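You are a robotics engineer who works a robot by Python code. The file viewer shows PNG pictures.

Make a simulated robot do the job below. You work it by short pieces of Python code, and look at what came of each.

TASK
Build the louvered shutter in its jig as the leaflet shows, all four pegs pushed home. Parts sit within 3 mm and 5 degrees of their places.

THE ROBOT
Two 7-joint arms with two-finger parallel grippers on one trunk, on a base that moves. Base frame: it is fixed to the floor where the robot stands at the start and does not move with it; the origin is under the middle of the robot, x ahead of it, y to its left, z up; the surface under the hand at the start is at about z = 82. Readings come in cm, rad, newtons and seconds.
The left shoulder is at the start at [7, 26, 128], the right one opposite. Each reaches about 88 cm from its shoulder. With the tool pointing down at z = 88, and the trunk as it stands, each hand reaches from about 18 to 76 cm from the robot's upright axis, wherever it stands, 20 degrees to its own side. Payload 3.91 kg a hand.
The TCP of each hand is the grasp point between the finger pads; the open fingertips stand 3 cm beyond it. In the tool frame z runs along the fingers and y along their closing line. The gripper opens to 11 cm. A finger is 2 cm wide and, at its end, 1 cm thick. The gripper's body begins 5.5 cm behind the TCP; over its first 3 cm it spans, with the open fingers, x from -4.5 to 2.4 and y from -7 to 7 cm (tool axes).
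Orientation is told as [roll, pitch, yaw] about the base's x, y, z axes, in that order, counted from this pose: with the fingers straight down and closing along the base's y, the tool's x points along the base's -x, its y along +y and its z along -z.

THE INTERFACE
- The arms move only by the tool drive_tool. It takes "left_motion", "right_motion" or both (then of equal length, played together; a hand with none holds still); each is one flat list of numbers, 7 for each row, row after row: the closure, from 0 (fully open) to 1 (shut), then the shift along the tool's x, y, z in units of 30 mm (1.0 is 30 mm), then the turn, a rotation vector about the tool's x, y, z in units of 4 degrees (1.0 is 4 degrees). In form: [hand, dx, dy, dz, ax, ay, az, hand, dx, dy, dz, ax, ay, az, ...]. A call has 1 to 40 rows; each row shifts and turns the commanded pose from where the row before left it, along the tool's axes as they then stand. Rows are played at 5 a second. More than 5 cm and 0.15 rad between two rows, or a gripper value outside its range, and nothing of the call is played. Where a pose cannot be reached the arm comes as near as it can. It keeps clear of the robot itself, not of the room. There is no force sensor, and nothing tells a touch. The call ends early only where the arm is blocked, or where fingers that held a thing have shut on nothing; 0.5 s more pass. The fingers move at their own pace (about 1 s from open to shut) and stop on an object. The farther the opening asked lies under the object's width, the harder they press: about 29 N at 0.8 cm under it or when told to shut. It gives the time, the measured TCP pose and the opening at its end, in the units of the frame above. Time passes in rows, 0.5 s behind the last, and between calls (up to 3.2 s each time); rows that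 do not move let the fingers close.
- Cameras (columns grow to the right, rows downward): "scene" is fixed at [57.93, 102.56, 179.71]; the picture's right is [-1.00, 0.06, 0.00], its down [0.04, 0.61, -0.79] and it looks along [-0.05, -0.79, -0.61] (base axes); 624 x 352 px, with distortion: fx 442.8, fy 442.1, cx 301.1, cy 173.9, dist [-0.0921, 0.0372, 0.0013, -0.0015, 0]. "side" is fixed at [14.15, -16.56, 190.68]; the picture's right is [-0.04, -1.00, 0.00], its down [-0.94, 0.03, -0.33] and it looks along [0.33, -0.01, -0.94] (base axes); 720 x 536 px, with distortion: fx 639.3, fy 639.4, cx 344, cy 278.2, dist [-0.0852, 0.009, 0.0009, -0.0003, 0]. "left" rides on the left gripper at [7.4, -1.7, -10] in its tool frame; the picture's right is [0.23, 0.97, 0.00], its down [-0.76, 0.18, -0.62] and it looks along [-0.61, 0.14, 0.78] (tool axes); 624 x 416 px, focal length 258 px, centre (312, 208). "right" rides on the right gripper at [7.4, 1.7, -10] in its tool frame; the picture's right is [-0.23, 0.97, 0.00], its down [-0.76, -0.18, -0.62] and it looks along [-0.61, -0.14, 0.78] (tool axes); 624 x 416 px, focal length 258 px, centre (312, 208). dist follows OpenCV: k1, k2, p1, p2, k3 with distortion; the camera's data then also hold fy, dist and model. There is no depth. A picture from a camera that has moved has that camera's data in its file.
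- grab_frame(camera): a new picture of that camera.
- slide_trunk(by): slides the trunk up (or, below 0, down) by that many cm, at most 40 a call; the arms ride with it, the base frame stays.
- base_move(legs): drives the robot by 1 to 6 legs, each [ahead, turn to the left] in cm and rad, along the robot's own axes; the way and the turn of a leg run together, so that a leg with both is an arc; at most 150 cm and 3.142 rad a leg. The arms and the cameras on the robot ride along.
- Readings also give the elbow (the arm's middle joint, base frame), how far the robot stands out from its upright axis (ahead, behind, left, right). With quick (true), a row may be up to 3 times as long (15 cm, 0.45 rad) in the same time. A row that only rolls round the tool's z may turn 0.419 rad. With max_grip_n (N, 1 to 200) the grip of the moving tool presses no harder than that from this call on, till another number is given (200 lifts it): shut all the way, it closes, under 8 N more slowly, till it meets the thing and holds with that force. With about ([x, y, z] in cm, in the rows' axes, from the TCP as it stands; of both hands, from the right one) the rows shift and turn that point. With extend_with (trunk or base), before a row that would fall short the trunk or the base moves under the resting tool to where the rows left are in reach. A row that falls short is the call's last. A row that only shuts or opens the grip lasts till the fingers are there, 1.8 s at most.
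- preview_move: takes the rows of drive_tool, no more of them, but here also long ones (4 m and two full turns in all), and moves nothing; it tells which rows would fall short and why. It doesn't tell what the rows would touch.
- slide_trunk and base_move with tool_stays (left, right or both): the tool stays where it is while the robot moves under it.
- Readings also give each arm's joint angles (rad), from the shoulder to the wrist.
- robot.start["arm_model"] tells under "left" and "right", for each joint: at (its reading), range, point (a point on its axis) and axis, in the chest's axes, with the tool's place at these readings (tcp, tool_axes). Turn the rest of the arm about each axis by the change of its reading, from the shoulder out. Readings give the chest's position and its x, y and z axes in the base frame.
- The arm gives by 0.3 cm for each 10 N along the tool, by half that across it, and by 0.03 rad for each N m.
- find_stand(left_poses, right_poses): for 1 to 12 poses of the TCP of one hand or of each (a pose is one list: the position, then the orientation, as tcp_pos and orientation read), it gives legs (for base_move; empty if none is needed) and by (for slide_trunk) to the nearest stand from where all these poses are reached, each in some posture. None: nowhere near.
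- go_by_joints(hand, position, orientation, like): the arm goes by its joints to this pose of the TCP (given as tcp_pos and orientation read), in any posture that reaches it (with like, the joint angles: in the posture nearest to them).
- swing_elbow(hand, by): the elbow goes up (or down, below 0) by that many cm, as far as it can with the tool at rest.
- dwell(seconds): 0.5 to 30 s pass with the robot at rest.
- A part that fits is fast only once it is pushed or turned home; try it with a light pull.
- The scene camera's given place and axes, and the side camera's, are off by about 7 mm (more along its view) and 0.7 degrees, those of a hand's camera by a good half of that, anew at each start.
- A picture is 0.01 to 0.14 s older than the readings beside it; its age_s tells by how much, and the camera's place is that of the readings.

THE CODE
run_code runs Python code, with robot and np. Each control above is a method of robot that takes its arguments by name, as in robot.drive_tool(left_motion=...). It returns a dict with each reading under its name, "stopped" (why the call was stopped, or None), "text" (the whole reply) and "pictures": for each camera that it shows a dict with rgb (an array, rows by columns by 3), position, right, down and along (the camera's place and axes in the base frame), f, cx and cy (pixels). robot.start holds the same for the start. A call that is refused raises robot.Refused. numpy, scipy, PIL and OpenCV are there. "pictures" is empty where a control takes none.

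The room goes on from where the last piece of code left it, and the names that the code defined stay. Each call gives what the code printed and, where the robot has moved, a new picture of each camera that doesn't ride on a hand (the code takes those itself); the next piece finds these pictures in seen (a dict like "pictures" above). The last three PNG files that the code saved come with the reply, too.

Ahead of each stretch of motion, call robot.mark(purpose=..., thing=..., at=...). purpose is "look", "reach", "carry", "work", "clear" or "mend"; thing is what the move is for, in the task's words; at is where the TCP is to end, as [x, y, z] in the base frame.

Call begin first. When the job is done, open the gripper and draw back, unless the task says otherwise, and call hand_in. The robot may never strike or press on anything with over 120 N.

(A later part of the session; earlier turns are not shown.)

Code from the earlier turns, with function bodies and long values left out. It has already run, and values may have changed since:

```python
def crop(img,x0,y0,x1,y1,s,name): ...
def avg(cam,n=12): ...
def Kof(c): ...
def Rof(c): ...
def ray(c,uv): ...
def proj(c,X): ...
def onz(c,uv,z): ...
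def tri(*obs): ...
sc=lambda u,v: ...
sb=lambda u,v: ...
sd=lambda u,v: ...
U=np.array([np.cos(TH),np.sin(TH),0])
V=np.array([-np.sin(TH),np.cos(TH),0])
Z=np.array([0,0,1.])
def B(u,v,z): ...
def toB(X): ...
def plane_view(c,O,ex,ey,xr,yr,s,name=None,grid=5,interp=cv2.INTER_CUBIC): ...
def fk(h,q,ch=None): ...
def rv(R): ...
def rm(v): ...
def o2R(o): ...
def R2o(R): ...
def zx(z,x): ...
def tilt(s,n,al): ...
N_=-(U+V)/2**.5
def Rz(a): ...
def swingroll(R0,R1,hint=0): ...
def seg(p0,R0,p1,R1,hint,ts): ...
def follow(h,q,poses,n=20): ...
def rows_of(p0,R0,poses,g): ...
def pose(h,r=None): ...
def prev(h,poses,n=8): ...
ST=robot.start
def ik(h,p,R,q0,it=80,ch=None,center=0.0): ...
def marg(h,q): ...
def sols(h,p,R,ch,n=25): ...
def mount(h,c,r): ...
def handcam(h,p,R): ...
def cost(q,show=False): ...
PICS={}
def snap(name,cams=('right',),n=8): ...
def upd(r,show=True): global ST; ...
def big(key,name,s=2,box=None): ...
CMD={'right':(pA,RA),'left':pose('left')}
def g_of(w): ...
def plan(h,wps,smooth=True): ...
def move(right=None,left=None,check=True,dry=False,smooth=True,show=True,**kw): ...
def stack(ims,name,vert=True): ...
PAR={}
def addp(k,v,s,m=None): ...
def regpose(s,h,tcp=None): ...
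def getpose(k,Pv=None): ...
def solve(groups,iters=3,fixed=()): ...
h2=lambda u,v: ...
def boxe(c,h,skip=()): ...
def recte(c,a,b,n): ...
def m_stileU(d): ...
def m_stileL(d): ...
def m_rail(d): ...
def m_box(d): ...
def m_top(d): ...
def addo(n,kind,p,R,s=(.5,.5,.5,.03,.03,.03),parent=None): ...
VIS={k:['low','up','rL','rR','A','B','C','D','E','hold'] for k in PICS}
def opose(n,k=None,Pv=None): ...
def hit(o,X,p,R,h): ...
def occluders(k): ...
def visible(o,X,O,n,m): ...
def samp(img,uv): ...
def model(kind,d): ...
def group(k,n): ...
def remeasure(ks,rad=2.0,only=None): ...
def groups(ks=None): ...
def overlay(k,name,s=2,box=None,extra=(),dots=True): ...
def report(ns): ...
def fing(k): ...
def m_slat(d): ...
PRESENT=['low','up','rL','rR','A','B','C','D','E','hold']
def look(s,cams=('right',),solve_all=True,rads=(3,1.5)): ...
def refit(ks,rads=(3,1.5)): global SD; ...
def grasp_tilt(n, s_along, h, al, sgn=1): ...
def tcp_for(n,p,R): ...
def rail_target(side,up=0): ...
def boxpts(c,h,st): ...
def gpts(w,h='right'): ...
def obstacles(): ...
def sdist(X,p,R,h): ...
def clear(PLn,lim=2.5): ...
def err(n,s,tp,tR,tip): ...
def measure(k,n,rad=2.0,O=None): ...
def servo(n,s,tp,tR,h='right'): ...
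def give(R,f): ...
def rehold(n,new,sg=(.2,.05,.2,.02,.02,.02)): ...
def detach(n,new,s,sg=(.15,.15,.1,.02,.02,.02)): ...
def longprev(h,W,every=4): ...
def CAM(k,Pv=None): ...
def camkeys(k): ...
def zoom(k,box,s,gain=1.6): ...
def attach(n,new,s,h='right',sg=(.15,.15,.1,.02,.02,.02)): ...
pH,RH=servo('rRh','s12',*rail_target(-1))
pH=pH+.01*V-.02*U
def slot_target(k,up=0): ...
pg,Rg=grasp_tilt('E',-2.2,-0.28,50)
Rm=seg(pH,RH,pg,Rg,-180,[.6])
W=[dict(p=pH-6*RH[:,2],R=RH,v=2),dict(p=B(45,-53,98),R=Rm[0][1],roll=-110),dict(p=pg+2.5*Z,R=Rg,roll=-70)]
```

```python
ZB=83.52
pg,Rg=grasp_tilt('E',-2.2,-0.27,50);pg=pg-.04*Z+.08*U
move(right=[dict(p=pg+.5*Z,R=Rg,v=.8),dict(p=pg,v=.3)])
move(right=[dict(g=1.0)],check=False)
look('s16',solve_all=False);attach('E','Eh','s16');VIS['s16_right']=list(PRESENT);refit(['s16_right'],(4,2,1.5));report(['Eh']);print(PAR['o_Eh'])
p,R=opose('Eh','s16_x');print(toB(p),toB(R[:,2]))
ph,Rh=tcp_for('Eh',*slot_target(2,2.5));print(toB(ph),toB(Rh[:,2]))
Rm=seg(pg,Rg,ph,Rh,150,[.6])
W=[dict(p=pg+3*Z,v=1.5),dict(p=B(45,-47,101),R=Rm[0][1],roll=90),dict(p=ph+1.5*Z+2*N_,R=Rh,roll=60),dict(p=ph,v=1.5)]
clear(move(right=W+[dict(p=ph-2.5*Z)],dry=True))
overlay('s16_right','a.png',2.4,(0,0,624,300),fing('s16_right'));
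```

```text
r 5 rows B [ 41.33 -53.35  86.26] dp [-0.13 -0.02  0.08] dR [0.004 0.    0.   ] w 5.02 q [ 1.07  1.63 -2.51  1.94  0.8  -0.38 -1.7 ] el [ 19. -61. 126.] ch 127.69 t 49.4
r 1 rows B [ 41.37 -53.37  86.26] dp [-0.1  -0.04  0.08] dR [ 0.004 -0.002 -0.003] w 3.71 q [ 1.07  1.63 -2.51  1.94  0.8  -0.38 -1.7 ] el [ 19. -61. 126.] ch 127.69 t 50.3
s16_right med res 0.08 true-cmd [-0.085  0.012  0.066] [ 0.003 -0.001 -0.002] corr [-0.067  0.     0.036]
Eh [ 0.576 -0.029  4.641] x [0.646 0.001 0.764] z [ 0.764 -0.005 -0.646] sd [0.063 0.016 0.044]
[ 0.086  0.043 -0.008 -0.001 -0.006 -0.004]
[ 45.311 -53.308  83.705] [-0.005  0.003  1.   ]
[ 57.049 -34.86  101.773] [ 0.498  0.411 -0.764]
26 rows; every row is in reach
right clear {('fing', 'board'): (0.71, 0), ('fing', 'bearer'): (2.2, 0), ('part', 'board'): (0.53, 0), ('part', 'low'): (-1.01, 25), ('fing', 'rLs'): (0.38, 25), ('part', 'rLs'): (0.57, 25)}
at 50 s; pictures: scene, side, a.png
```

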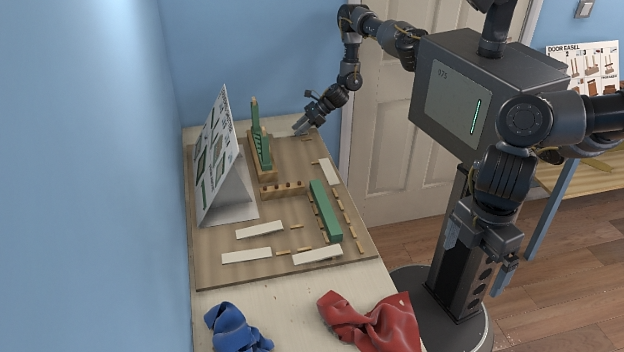

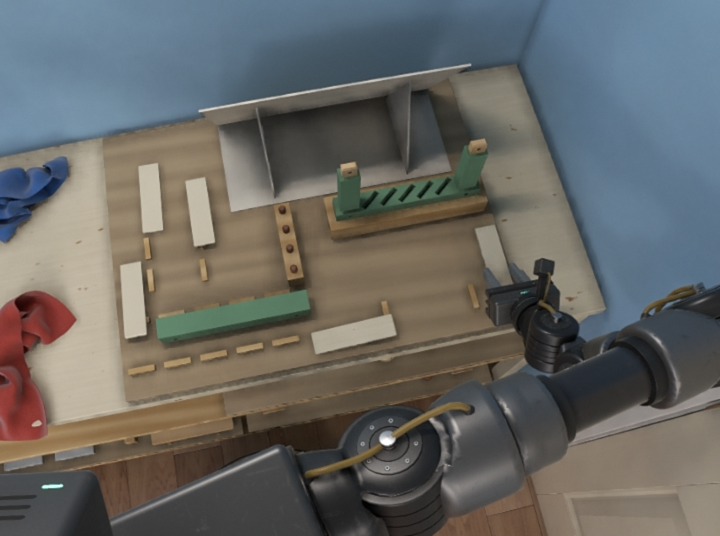

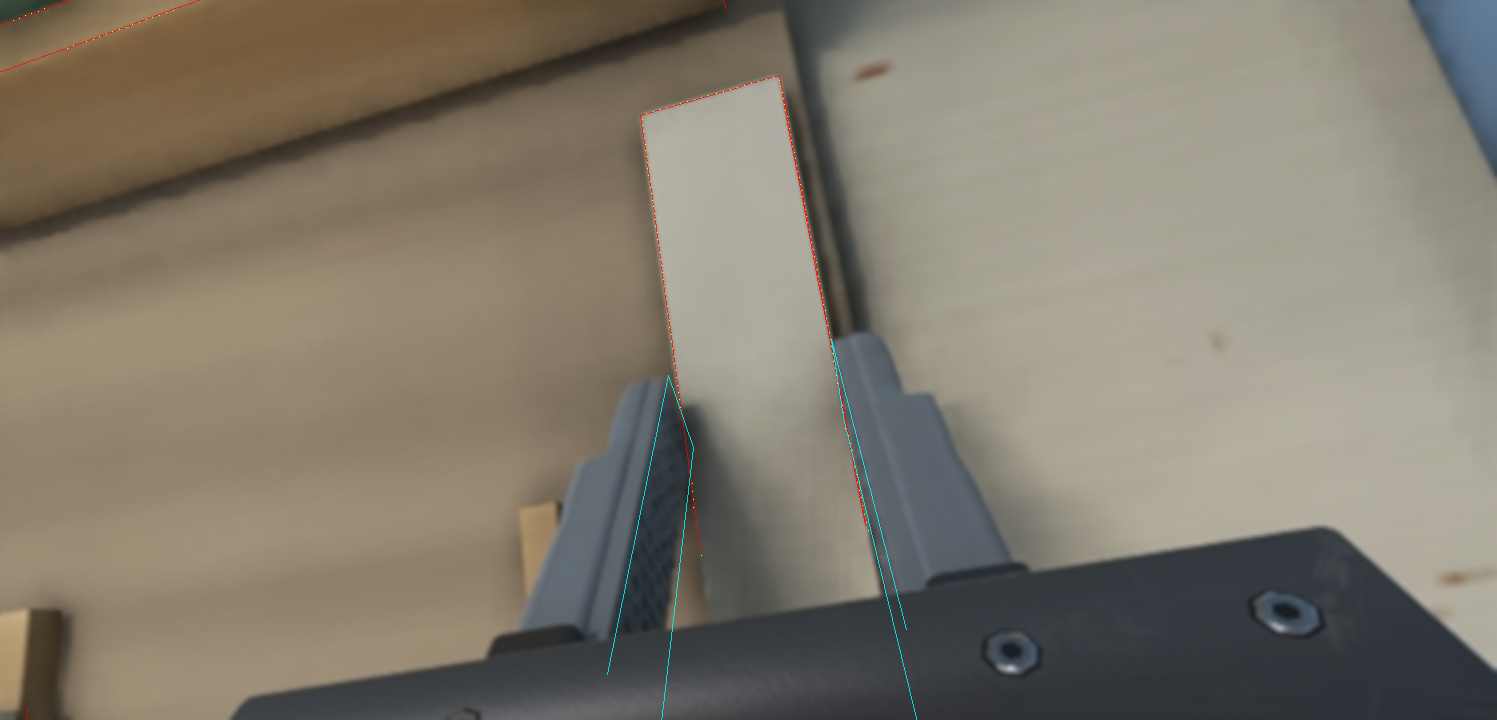

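```python
robot.mark(purpose='carry',thing='first slat',at=(ph-2.5*Z).tolist())
move(right=W[:1])
rehold('Eh','Eh1',(.2,.1,.2,.03,.05,.03));look('s17',rads=(4,2,1.5));print(PAR['o_Eh1'])
assert ST['right_gripper_width']>3.5 and np.abs(PAR['o_Eh1'][3:]).max()<.03
PRESENT.remove('Eh1');PRESENT.append('Eh');VIS['s17_right']=list(PRESENT);remeasure(['s17_right'],1.5)
move(right=W[1:])
rehold('Eh','Eh2',(.1,.05,.1,.01,.02,.01));look('s18',('right','scene'),rads=(4,2,1.5));print(PAR['o_Eh2']);err('Eh2','s18',*slot_target(2),7.07);err('Eh','s18',*slot_target(2),7.07)
overlay('s18_right','a.png',2.4,(0,0,624,300));overlay('s18_scene','b.png',8,(230,80,340,210));
```

```text
r 2 rows B [ 41.39 -53.39  89.29] dp [-0.08 -0.06  0.11] dR [ 0.004  0.001 -0.002] w 3.71 q [ 0.94  1.73 -2.28  2.02  0.69 -0.37 -1.72] el [ 16. -62. 128.] ch 127.68 t 51.2
s17_right med res 0.13 true-cmd [-0.085 -0.01   0.097] [ 0.003  0.002 -0.001] corr [-0.065 -0.065  0.021]
[ 0.019  0.01  -0.034  0.004 -0.003  0.001]
r 23 rows B [ 56.99 -34.98 101.7 ] dp [-0.06 -0.12 -0.07] dR [-0.003 -0.001  0.001] w 3.71 q [ 1.01  1.52 -1.18  2.04 -0.72 -0.1   1.52] el [ 25. -60. 126.] ch 127.69 t 56.0
s18_right med res 0.11 true-cmd [-0.066  0.009  0.049] [-0.004 -0.001  0.001] corr [-0.058  0.026 -0.025]
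s18_scene med res 0.14 
[-0.01  -0.028  0.06   0.003  0.007  0.002]
centre err [-0.13  -0.015  2.563] tip err [-0.074 -0.02   2.563] rot err deg [-0.038 -0.456 -0.134]
centre err [-0.046  0.014  2.544] tip err [-0.046 -0.023  2.544] rot err deg [-0.302  0.004 -0.102]
at 56 s; pictures: scene, side, a.png, b.png
```

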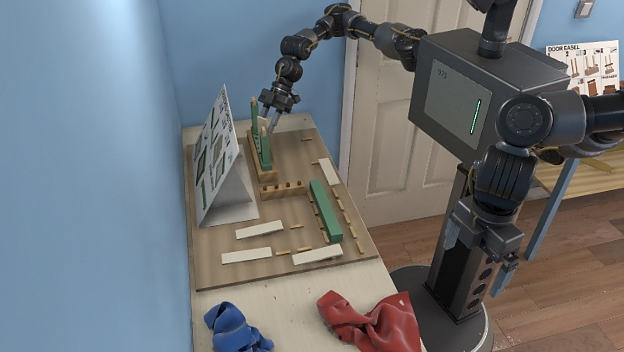

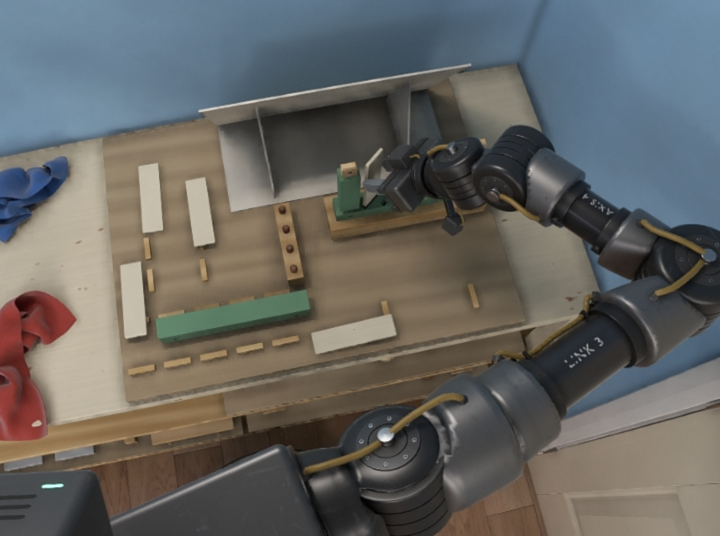

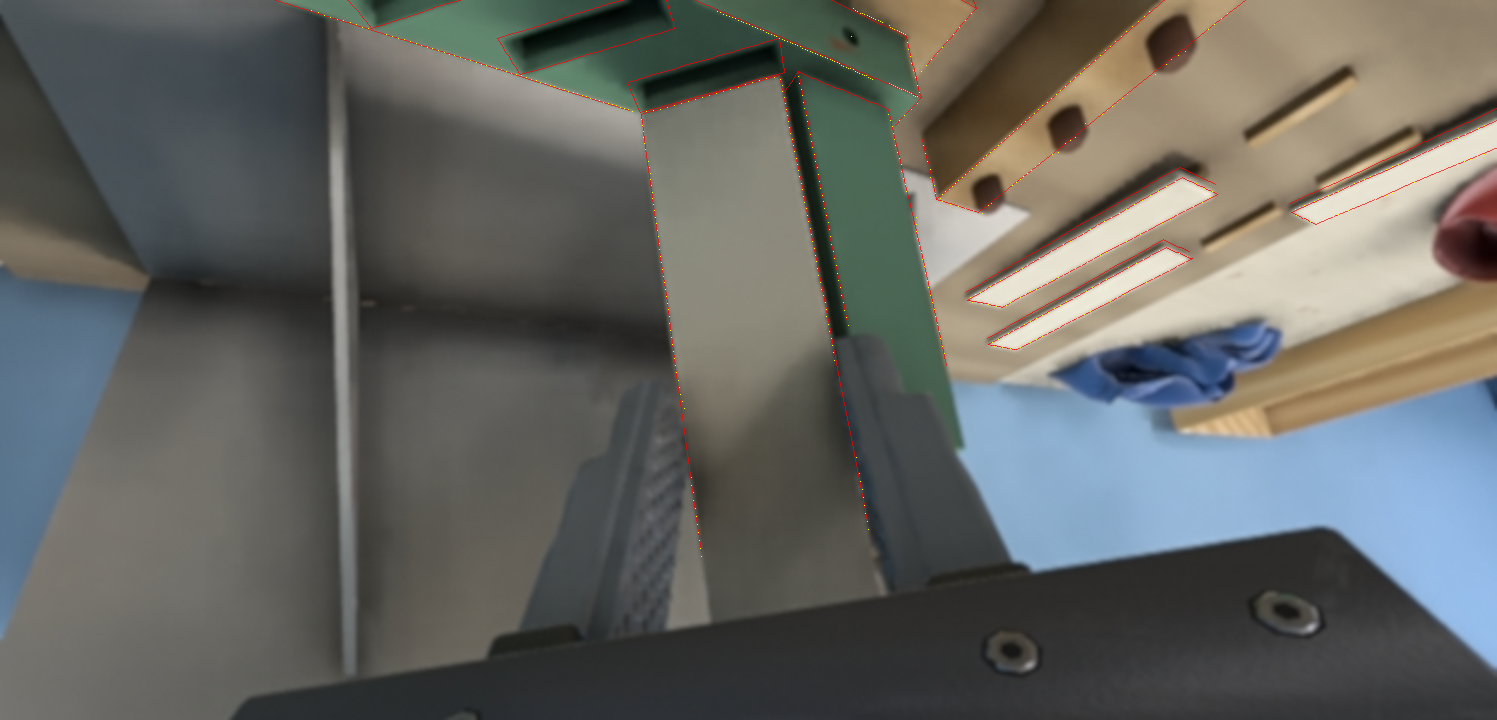

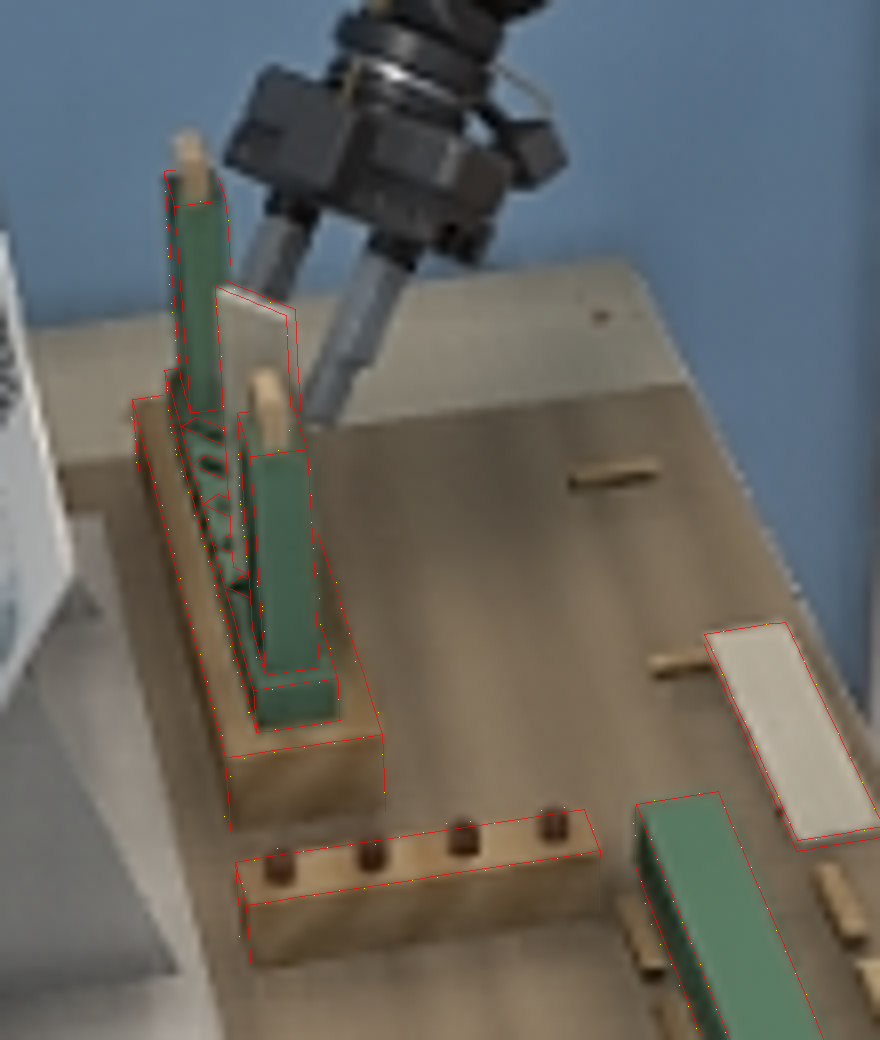

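```python
PRESENT.remove('Eh2');PRESENT.append('Eh')
for k in('s18_right','s18_scene'):VIS[k]=list(PRESENT)
refit(['s18_right','s18_scene'],(2,1.5));err('Eh','s18',*slot_target(2),7.07)
pH,RH=servo('Eh','s18',*slot_target(2))
move(right=[dict(p=pH+2.1*Z,R=RH),dict(p=pH+0.5*Z,v=.35)])
look('s19');err('Eh','s19',*slot_target(2),7.07)
assert (opose('Eh','s19_x')[0]-slot_target(2)[0])[2]<.68
robot.mark(purpose='work',thing='first slat',at=pH.tolist())
move(right=[dict(p=pH,v=.3),dict(p=pH+give(RH,-12*Z),v=.2)])
look('s20',('right','scene','side'),solve_all=False);VIS['s20_side']=['Eh','rLs'];refit(['s20_right']);err('Eh','s20',*slot_target(2),7.07)
overlay('s20_right','a.png',2.4,(0,0,624,300));stack([overlay('s20_scene',None,10,(240,90,300,170)),overlay('s20_side',None,10,(325,140,405,220))],'b.png',False);
```

```text
s18_right med res 0.13 true-cmd [-0.068  0.007  0.052] [-0.004 -0.001  0.001] corr [-0.058  0.026 -0.029]
s18_scene med res 0.14 
centre err [-0.081 -0.003  2.564] tip err [-0.067 -0.031  2.564] rot err deg [-0.225 -0.11  -0.103]
r 7 rows B [ 57.1  -34.99  99.66] dp [-0.04 -0.11 -0.05] dR [ 0.001  0.003 -0.001] w 3.71 q [ 0.96  1.5  -1.21  2.01 -0.66 -0.11  1.49] el [ 26. -60. 125.] ch 127.68 t 58.0
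s19_right med res 0.13 true-cmd [-0.052 -0.047  0.017] [-0.001  0.004 -0.001] corr [ 0.081  0.054 -0.016]
centre err [-0.008 -0.046  0.435] tip err [-0.024 -0.018  0.435] rot err deg [ 0.224  0.125 -0.145]
r 5 rows B [ 57.08 -34.93  99.35] dp [-0.13 -0.11  0.43] dR [ 0.003 -0.004 -0.002] w 3.71 q [ 0.95  1.5  -1.22  2.   -0.63 -0.12  1.48] el [ 25. -60. 125.] ch 127.57 t 59.2
s20_right med res 0.12 true-cmd [-0.1    0.003  0.42 ] [ 0.001 -0.005 -0.002] corr [0.02  0.021 0.011]
centre err [0.041 0.065 0.068] tip err [0.1   0.107 0.069] rot err deg [ 0.34  -0.475 -0.237]
at 59 s; pictures: scene, side, a.png, b.png
```

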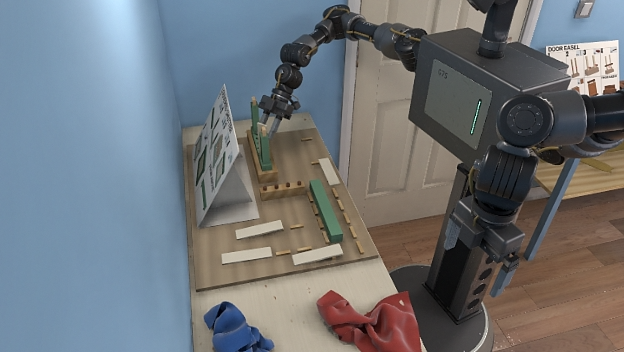

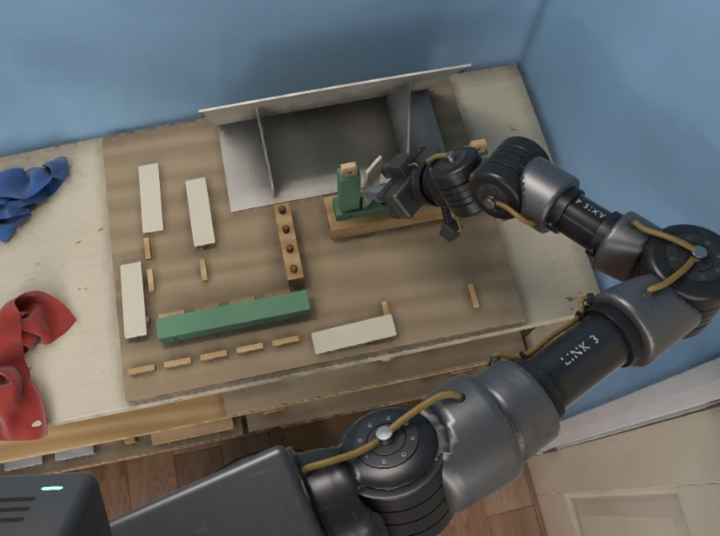

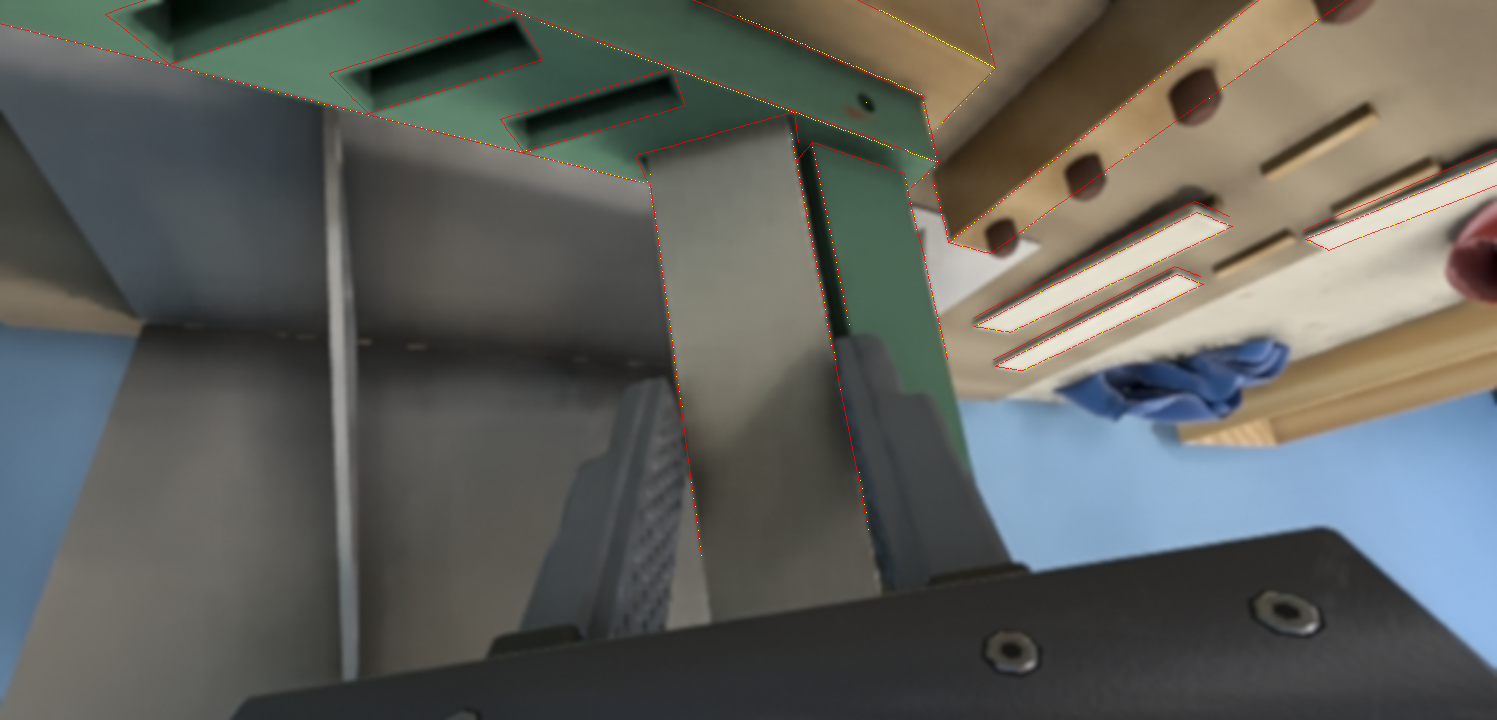

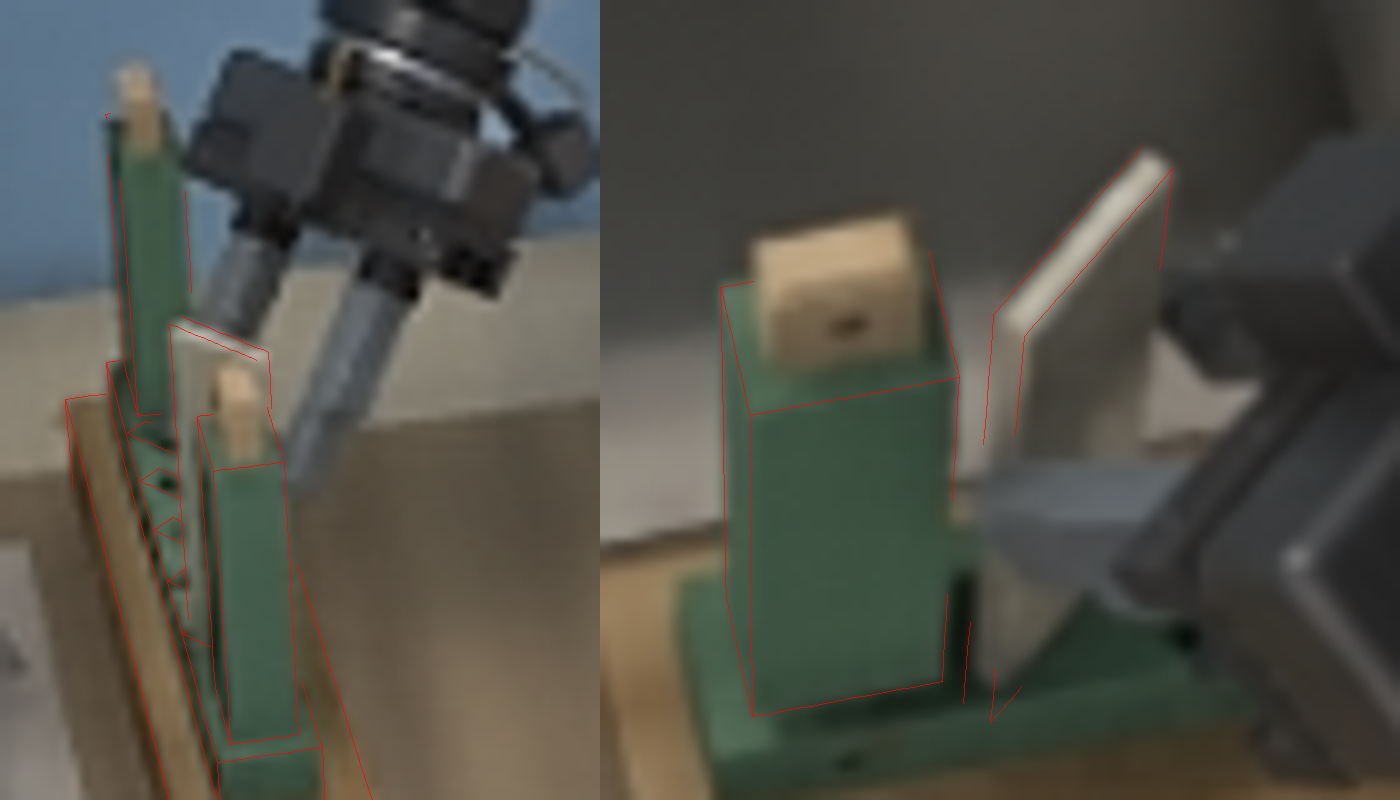

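```python
NS=slot_target(0)[1][:,2]
robot.mark(purpose='clear',thing='first slat',at=(pH+4*NS+2*Z).tolist())
move(right=[dict(p=pH+.05*Z),dict(g=g_of(4.8))],check=False)
PRESENT.remove('Eh');addo('Es','slat',*slot_target(2,.06),(.06,.08,.2,.02,.03,.015));PRESENT.append('Es')
for al,sg,hint,s in((40,-1,0,-1.2),(50,1,-220,-2.2)):
    pg,Rg=grasp_tilt('D',s,-0.45,al,sg);print(toB(pg))
    W=[dict(p=pH+4*NS+2*Z,R=RH,v=2),dict(p=pg+5*Z,R=Rg,roll=hint),dict(p=pg)]
    longprev('right',W);clear({'right':plan('right',W)})
```

```text
r 2 rows B [ 57.04 -35.02  99.27] dp [-0.09 -0.15  0.01] dR [ 0.005  0.001 -0.002] w 4.79 q [ 0.95  1.5  -1.22  2.   -0.64 -0.11  1.48] el [ 25. -60. 125.] ch 127.48 t 60.0
[ 37.455 -23.283  86.553]
19 rows every row is in reach
0 [ 57. -35. 100.] [ 0.95  1.52 -1.22  2.02 -0.64 -0.1   1.48] 0.0 [ 25. -60. 126.]
4 [ 52. -36. 100.] [ 0.97  1.56 -1.18  2.19 -0.82 -0.26  1.49] 0.0 [ 24. -60. 127.]
8 [ 47. -31.  97.] [ 1.64  1.13 -1.92  2.43 -1.41 -0.56  2.01] 0.0 [ 38. -52. 128.]
12 [ 42. -27.  94.] [ 1.79  0.37 -2.48  2.43 -1.34 -0.37  2.43] 0.0 [ 50. -28. 133.]
16 [ 37. -23.  90.] [ 1.62  0.03 -2.51  2.2  -1.33  0.01  2.28] 0.0 [ 49. -15. 127.]
18 [ 37. -23.  87.] [ 1.52  0.03 -2.53  2.09 -1.35 -0.04  2.24] 0.0 [ 49. -15. 123.]
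right clear {('fing', 'rLs'): (0.99, 0), ('fing', 'Es'): (0.5, 0), ('fing', 'board'): (0.15, 18), ('fing', 'D'): (0.5, 18), ('body', 'up'): (0.58, 18), ('fing', 'up'): (1.99, 18)}
[ 37.577 -29.503  86.663]
34 rows every row is in reach
0 [ 57. -35. 100.] [ 0.95  1.52 -1.22  2.02 -0.64 -0.1   1.48] 0.0 [ 25. -60. 126.]
4 [ 53. -37. 101.] [ 0.93  1.63 -1.23  2.08 -0.59 -0.03  1.27] 0.0 [ 22. -61. 128.]
8 [ 51. -36.  99.] [ 0.9   1.64 -1.26  2.1  -0.56  0.03  0.71] 0.0 [ 21. -61. 128.]
12 [ 48. -35.  98.] [ 0.86  1.64 -1.29  2.12 -0.53  0.09  0.14] 0.0 [ 21. -61. 128.]
16 [ 46. -34.  97.] [ 0.83  1.64 -1.32  2.13 -0.51  0.14 -0.43] 0.0 [ 21. -61. 128.]
20 [ 44. -32.  95.] [ 0.8   1.63 -1.35  2.13 -0.48  0.19 -1.  ] 0.0 [ 22. -61. 127.]
24 [ 41. -31.  94.] [ 0.76  1.61 -1.39  2.13 -0.47  0.24 -1.58] 0.0 [ 22. -61. 127.]
28 [ 39. -30.  93.] [ 0.73  1.58 -1.42  2.13 -0.46  0.28 -2.16] 0.0 [ 23. -60. 126.]
32 [ 38. -30.  88.] [ 0.67  1.5  -1.48  2.04 -0.4   0.3  -2.58] 0.0 [ 24. -60. 123.]
33 [ 38. -30.  87.] [ 0.65  1.47 -1.49  2.01 -0.38  0.3  -2.6 ] 0.0 [ 25. -59. 122.]
right clear {('fing', 'rLs'): (0.99, 0), ('fing', 'Es'): (0.5, 0), ('fing', 'board'): (0.35, 33), ('fing', 'D'): (0.5, 33), ('fing', 'bearer'): (2.25, 33)}
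at 60 s; pictures: scene, side
```

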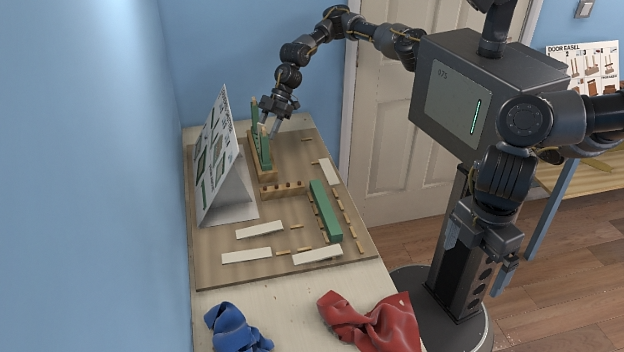

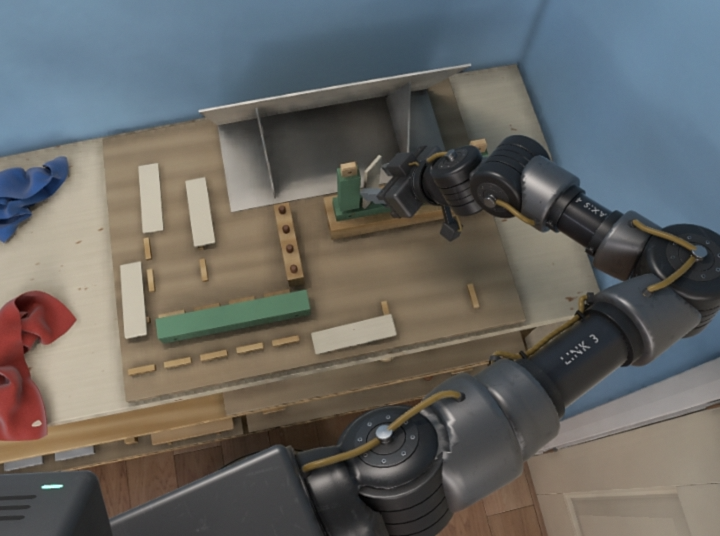

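```python
pg,Rg=grasp_tilt('D',-2.4,-0.65,50,1)
robot.mark(purpose='reach',thing='second slat',at=pg.tolist())
move(right=[dict(p=pH+4*NS+2*Z,R=RH,v=2),dict(p=pg+3*Z,R=Rg,roll=-220,a=.148)])
look('s21',('right','scene','side'),solve_all=False);VIS['s21_side']=['rLs','rRs','Es','low'];refit(['s21_right','s21_scene','s21_side']);report(['D','Es','rLs','rRs','low'])
overlay('s21_right','a.png',2.4,(0,0,624,300),fing('s21_right'));stack([overlay('s21_scene',None,10,(240,90,300,170)),overlay('s21_side',None,10,(325,140,405,220))],'b.png',False);
```

```text
r 31 rows B [ 37.46 -29.63  89.56] dp [-0.12  0.09  0.09] dR [-0.001 -0.002  0.006] w 4.79 q [ 0.59  1.53 -1.36  2.08 -0.43  0.31 -2.56] el [ 23. -60. 124.] ch 127.48 t 66.7
s21_right med res 0.09 true-cmd [-0.045  0.02   0.098] [ 0.001 -0.001  0.004] corr [ 0.026  0.062 -0.023]
s21_scene med res 0.15 
s21_side med res 0.21 
D [ 37.506 -25.775  84.19 ] x [-0.019  0.998 -0.058] z [-0.003  0.058  0.998] sd [0.017 0.019 0.027]
Es [ 59.069 -33.216  95.47 ] x [-0.013  0.002 -1.   ] z [-0.768 -0.641  0.009] sd [0.056 0.056 0.041]
rLs [ 59.054 -29.352  95.481] x [ 0.002  0.002 -1.   ] z [-1.     0.005 -0.002] sd [0.023 0.014 0.019]
rRs [ 59.045 -50.332  95.499] x [ 0.003  0.001 -1.   ] z [-1.    -0.006 -0.003] sd [0.051 0.023 0.028]
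low [ 59.031 -39.864  89.898] x [ 1.    -0.001 -0.001] z [ 0.001 -0.     1.   ] sd [0.018 0.013 0.021]
at 67 s; pictures: scene, side, a.png, b.png
```

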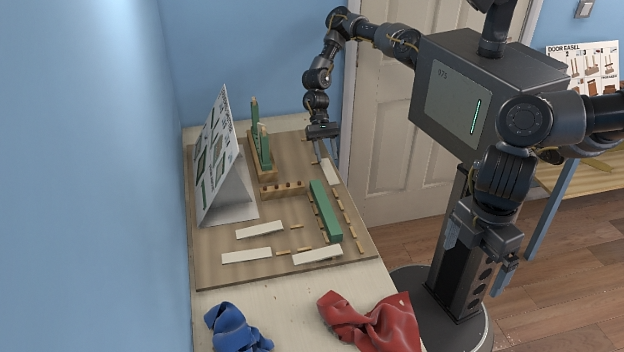

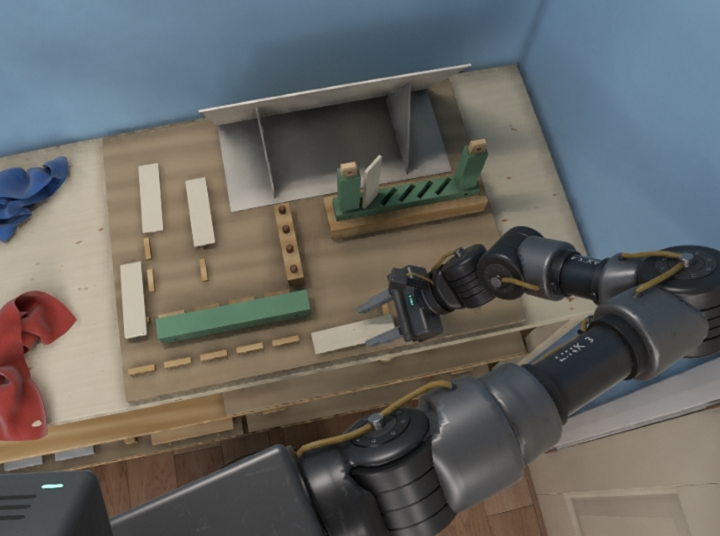

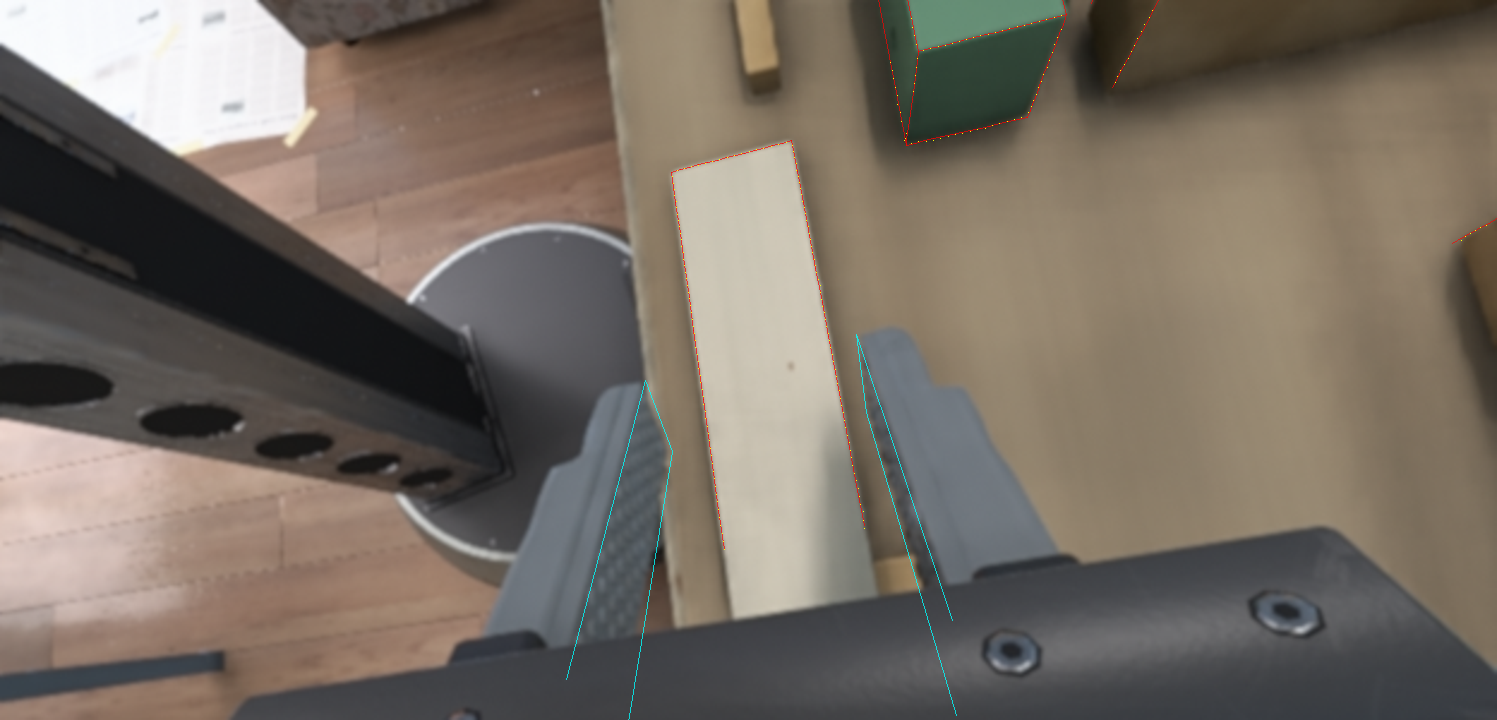

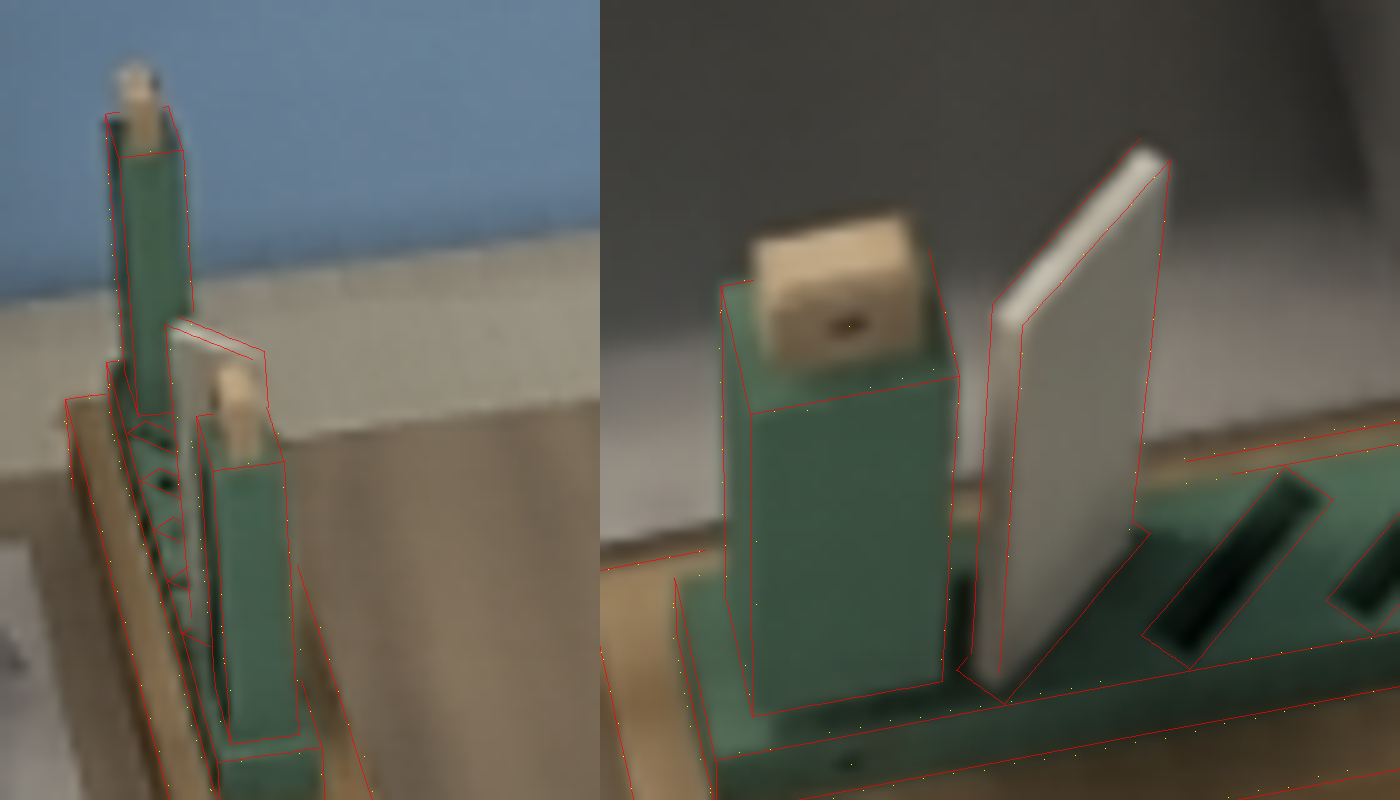

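```python
CNT=[21]
def nx(): CNT[0]+=1;return 's%d'%CNT[0]
def bias(s,h='right'):
    p,R=getpose('t_'+s+'_'+h);return p-CMD[h][0],R@CMD[h][1].T
def grip(n,pg,Rg,h='right'):
    dp,dR=bias('s%d'%CNT[0],h);pg=pg-dp;Rg=dR.T@Rg
    move(**{h:[dict(p=pg+.5*Z,R=Rg,v=1.2),dict(p=pg,v=.5)]})
    move(**{h:[dict(g=1.0)]},check=False)
    s=nx();look(s,(h,),solve_all=False);attach(n,n+'h',s,h,(.1,.1,.05,.01,.005,.02));VIS[s+'_'+h]=list(PRESENT);refit([s+'_'+h],(4,2,1.5));print(PAR['o_'+n+'h'])
    return pg,Rg
pg,Rg=grip('D',*grasp_tilt('D',-2.4,-0.62,50,1))
ph,Rh=tcp_for('Dh',*slot_target(1,2.5));print(toB(ph),toB(Rh[:,2]))
Rm=seg(pg,Rg,ph,Rh,235,[.55])
W=[dict(p=pg+3*Z,v=1.5),dict(p=B(43,-35,101),R=Rm[0][1],roll=130,a=.148),dict(p=ph+1.5*Z+2*N_,R=Rh,roll=100,a=.148),dict(p=ph,v=1.5)]
clear(move(right=W+[dict(p=ph-2.5*Z)],dry=True))
```

```text
r 5 rows B [ 37.44 -29.62  86.57] dp [-0.18  0.1   0.17] dR [ 0.001 -0.003 -0.002] w 4.79 q [ 0.54  1.47 -1.39  2.   -0.39  0.3  -2.6 ] el [ 24. -59. 122.] ch 127.48 t 68.0
r 1 rows B [ 37.45 -29.62  86.56] dp [-0.17  0.1   0.16] dR [ 0.001 -0.003 -0.002] w 3.7 q [ 0.54  1.47 -1.39  2.   -0.38  0.3  -2.6 ] el [ 24. -60. 122.] ch 127.48 t 69.0
s22_right med res 0.07 true-cmd [-0.131  0.021  0.126] [ 0.002 -0.002 -0.   ] corr [-0.046  0.006 -0.013]
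[ 0.046  0.078  0.05   0.003 -0.    -0.008]
[ 57.431 -37.885 101.933] [ 0.492  0.412 -0.767]
33 rows; every row is in reach
right clear {('fing', 'board'): (0.84, 0), ('fing', 'bearer'): (2.43, 0), ('part', 'board'): (0.58, 0), ('part', 'bearer'): (0.51, 0), ('part', 'up'): (1.33, 4), ('part', 'low'): (-1.01, 32), ('fing', 'Es'): (1.29, 32), ('part', 'Es'): (1.51, 32), ('body', 'rRs'): (2.24, 32)}
at 69 s; pictures: scene, side
```

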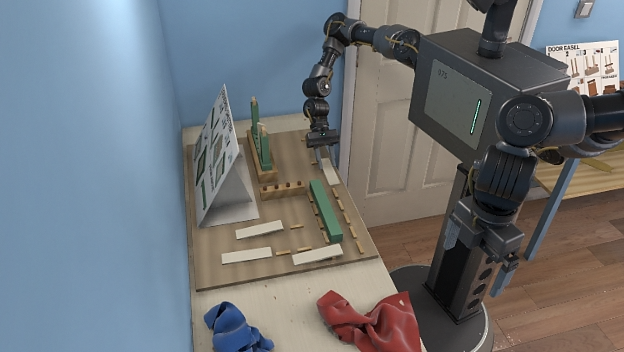

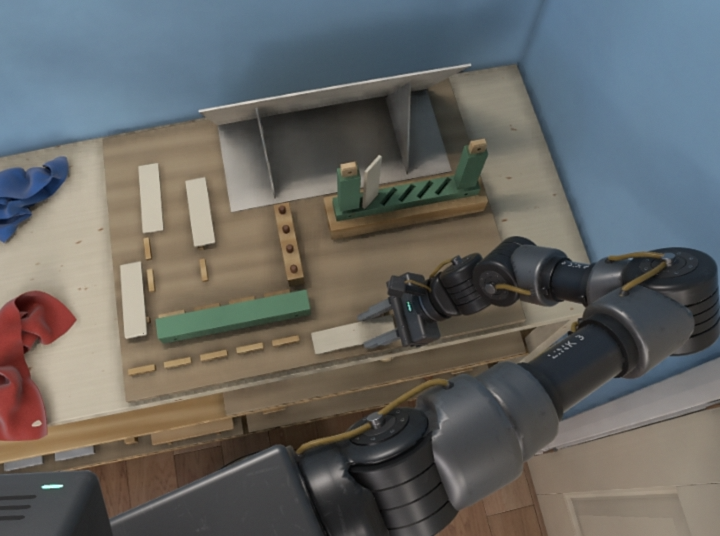

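```python
W[0]=dict(p=pg+5*Z,v=2)
robot.mark(purpose='carry',thing='second slat',at=(ph-2.5*Z).tolist())
move(right=W)
def hovercheck(n,k):
    s=nx();look(s,('right','scene'),rads=(4,2,1.5));err(n,s,*slot_target(k),7.07)
    r=group(s+'_right',n)[1](PAR);print('part res',np.percentile(np.abs(r),[50,80]),len(r))
    overlay(s+'_right','a.png',2.4,(0,0,624,300));return s
s=hovercheck('Dh',1)
```

```text
r 33 rows B [ 57.29 -37.82 102.  ] dp [-0.14  0.06  0.07] dR [0.001 0.001 0.002] w 3.7 q [ 0.82  1.55 -1.    1.97 -0.71 -0.01  1.45] el [ 24. -60. 127.] ch 127.45 t 75.9
s23_right med res 0.10 true-cmd [-0.137  0.036  0.075] [-0.     0.     0.001] corr [ 0.045  0.049 -0.061]
s23_scene med res 0.15 
centre err [-0.177  0.025  2.602] tip err [-0.17   0.027  2.602] rot err deg [ 0.012 -0.049  0.088]
part res [0.15  0.262] 118
at 76 s; pictures: scene, side, a.png
```

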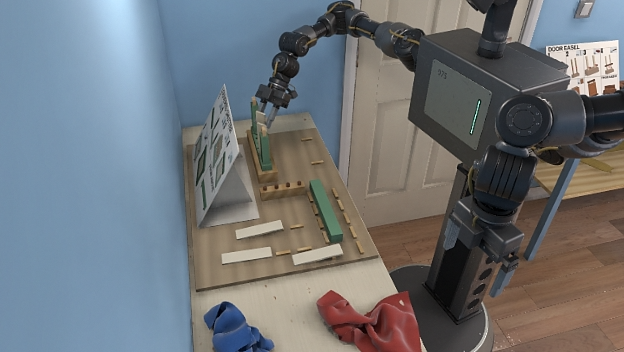

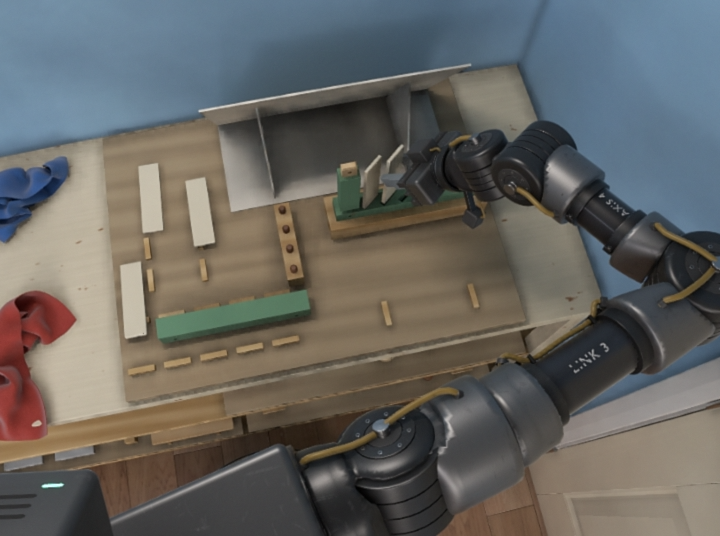

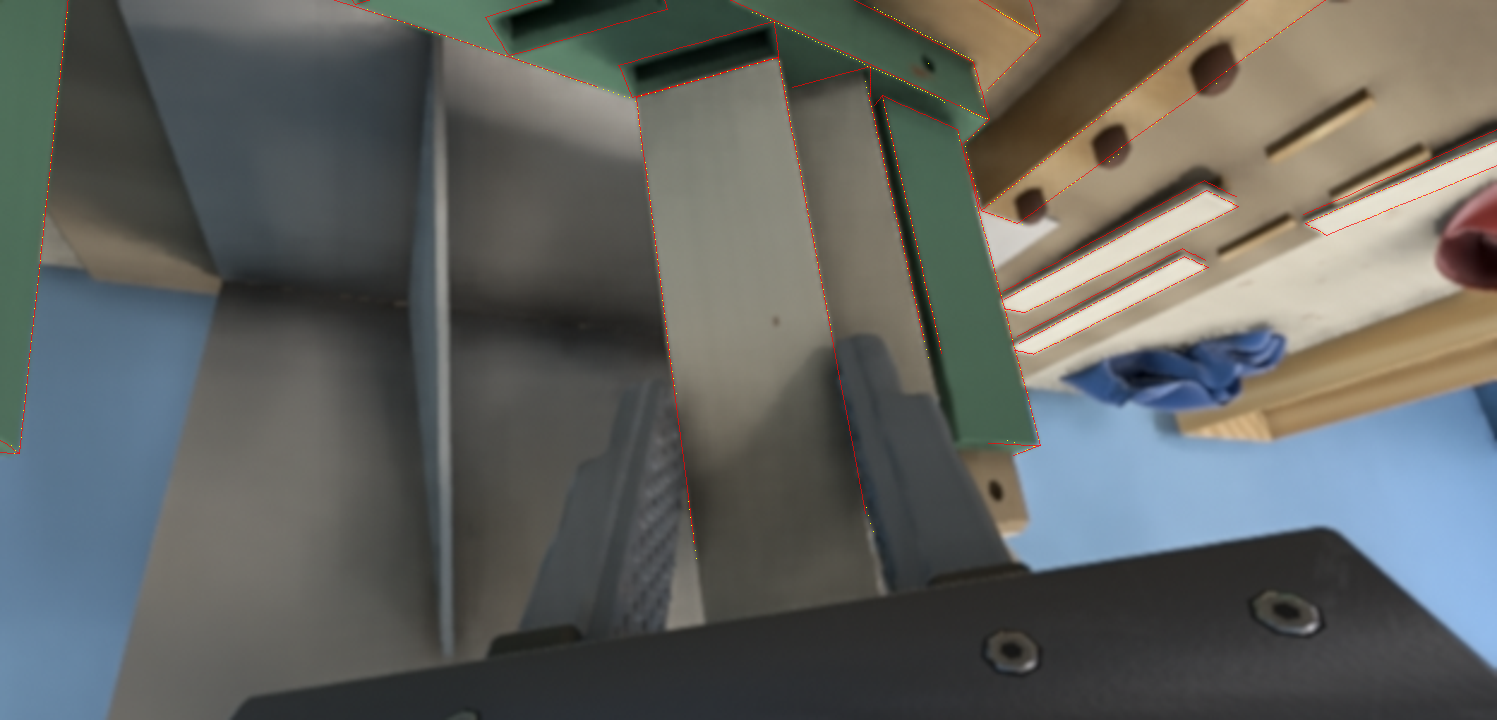

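```python
def insert_slat(n,k,s,thing):
    pH,RH=servo(n,s,*slot_target(k,.06))
    move(right=[dict(p=pH+2.1*Z,R=RH),dict(p=pH+0.6*Z,v=.35)])
    s=nx();look(s);err(n,s,*slot_target(k),7.07)
    r=group(s+'_right',n)[1](PAR);print('part res',np.percentile(np.abs(r),[50,80]),len(r))
    assert (opose(n,s+'_x')[0]-slot_target(k)[0])[2]<.85 and np.median(np.abs(r))<.6
    robot.mark(purpose='work',thing=thing,at=pH.tolist())
    move(right=[dict(p=pH,v=.3),dict(p=pH+give(RH,-12*Z),v=.2)])
    s=nx();look(s);err(n,s,*slot_target(k),7.07);overlay(s+'_right','a.png',2.4,(0,0,624,300))
    return pH,RH
pH,RH=insert_slat('Dh',1,s,'second slat')
for k in(0,-1):
  for al in(50,55,60):
    for s_ in(-2.4,-3.2,-4):
        p,R=slot_target(k,.05);Rt=tilt(R[:,0],R[:,2],al);pt=p+R[:,0]*s_-.65*R[:,2]-Rt@[-1,0,3.]
        D=gpts(4.6);print(k,al,s_,{nm:round(min(sdist(pt+X@Rt.T,*o[1:]) for o in obstacles() if o[0]=='rRs'),2) for nm,X in D.items()},'end px',proj(handcam('right',pt-.44*Rt[:,0],Rt),p+7.07*R[:,0]).round(0))
```

```text
r 7 rows B [ 57.49 -37.94 100.7 ] dp [-0.12 -0.03  0.71] dR [ 0.006 -0.01   0.005] w 3.7 q [ 0.79  1.54 -1.02  1.94 -0.66 -0.01  1.42] el [ 24. -60. 126.] ch 127.56 t 77.6
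s24_right med res 0.10 true-cmd [-0.162  0.034  0.723] [ 0.004 -0.009  0.004] corr [ 0.047  0.065 -0.01 ]
centre err [-0.013  0.015  1.338] tip err [0.055 0.048 1.339] rot err deg [ 0.265 -0.55   0.09 ]
part res [0.126 0.293] 95
Traceback (most recent call last):
  File "code42", line 12, in <module>
    pH,RH=insert_slat('Dh',1,s,'second slat')
          ~~~~~~~~~~~^^^^^^^^^^^^^^^^^^^^^^^^
  File "code42", line 7, in insert_slat
    assert (opose(n,s+'_x')[0]-slot_target(k)[0])[2]<.85 and np.median(np.abs(r))<.6
           ^^^^^^^^^^^^^^^^^^^^^^^^^^^^^^^^^^^^^^^^^^^^^^^^^^^^^^^^^^^^^^^^^^^^^^^^^
AssertionError
at 78 s; pictures: scene, side
```

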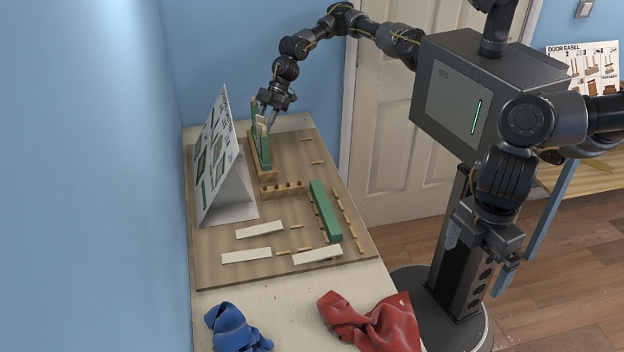

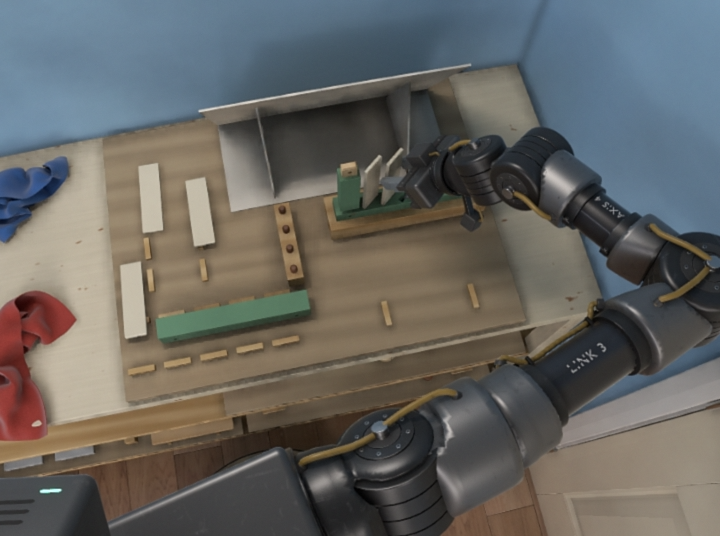

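```python
overlay('s24_right','a.png',2.4,(0,0,624,300))
def sv(k,kk,n=0.3):
    p,R=slot_target(kk);p=p*[1,1,0]+Z*opose('low')[0][2];c=CAM(k);c=dict(c,rgb=np.clip(c['rgb']*2.0,0,255).astype(np.uint8))
    return plane_view(c,p+n*R[:,2],R[:,1],Z,(-3,3),(2.5,-2),120,None,.5)
stack([stack([sv('s23_right',1),sv('s24_right',1)],None,False),stack([sv('s18_right',2),sv('s19_right',2)],None,False)],'b.png')
snap('x',('side','scene'));stack([zoom('x_side',(330,120,480,230),6),zoom('x_scene',(235,70,310,165),7)],'c.png',False);PICS.pop('x_side');PICS.pop('x_scene');
```

```text
at 78 s; pictures: a.png, b.png, c.png
```

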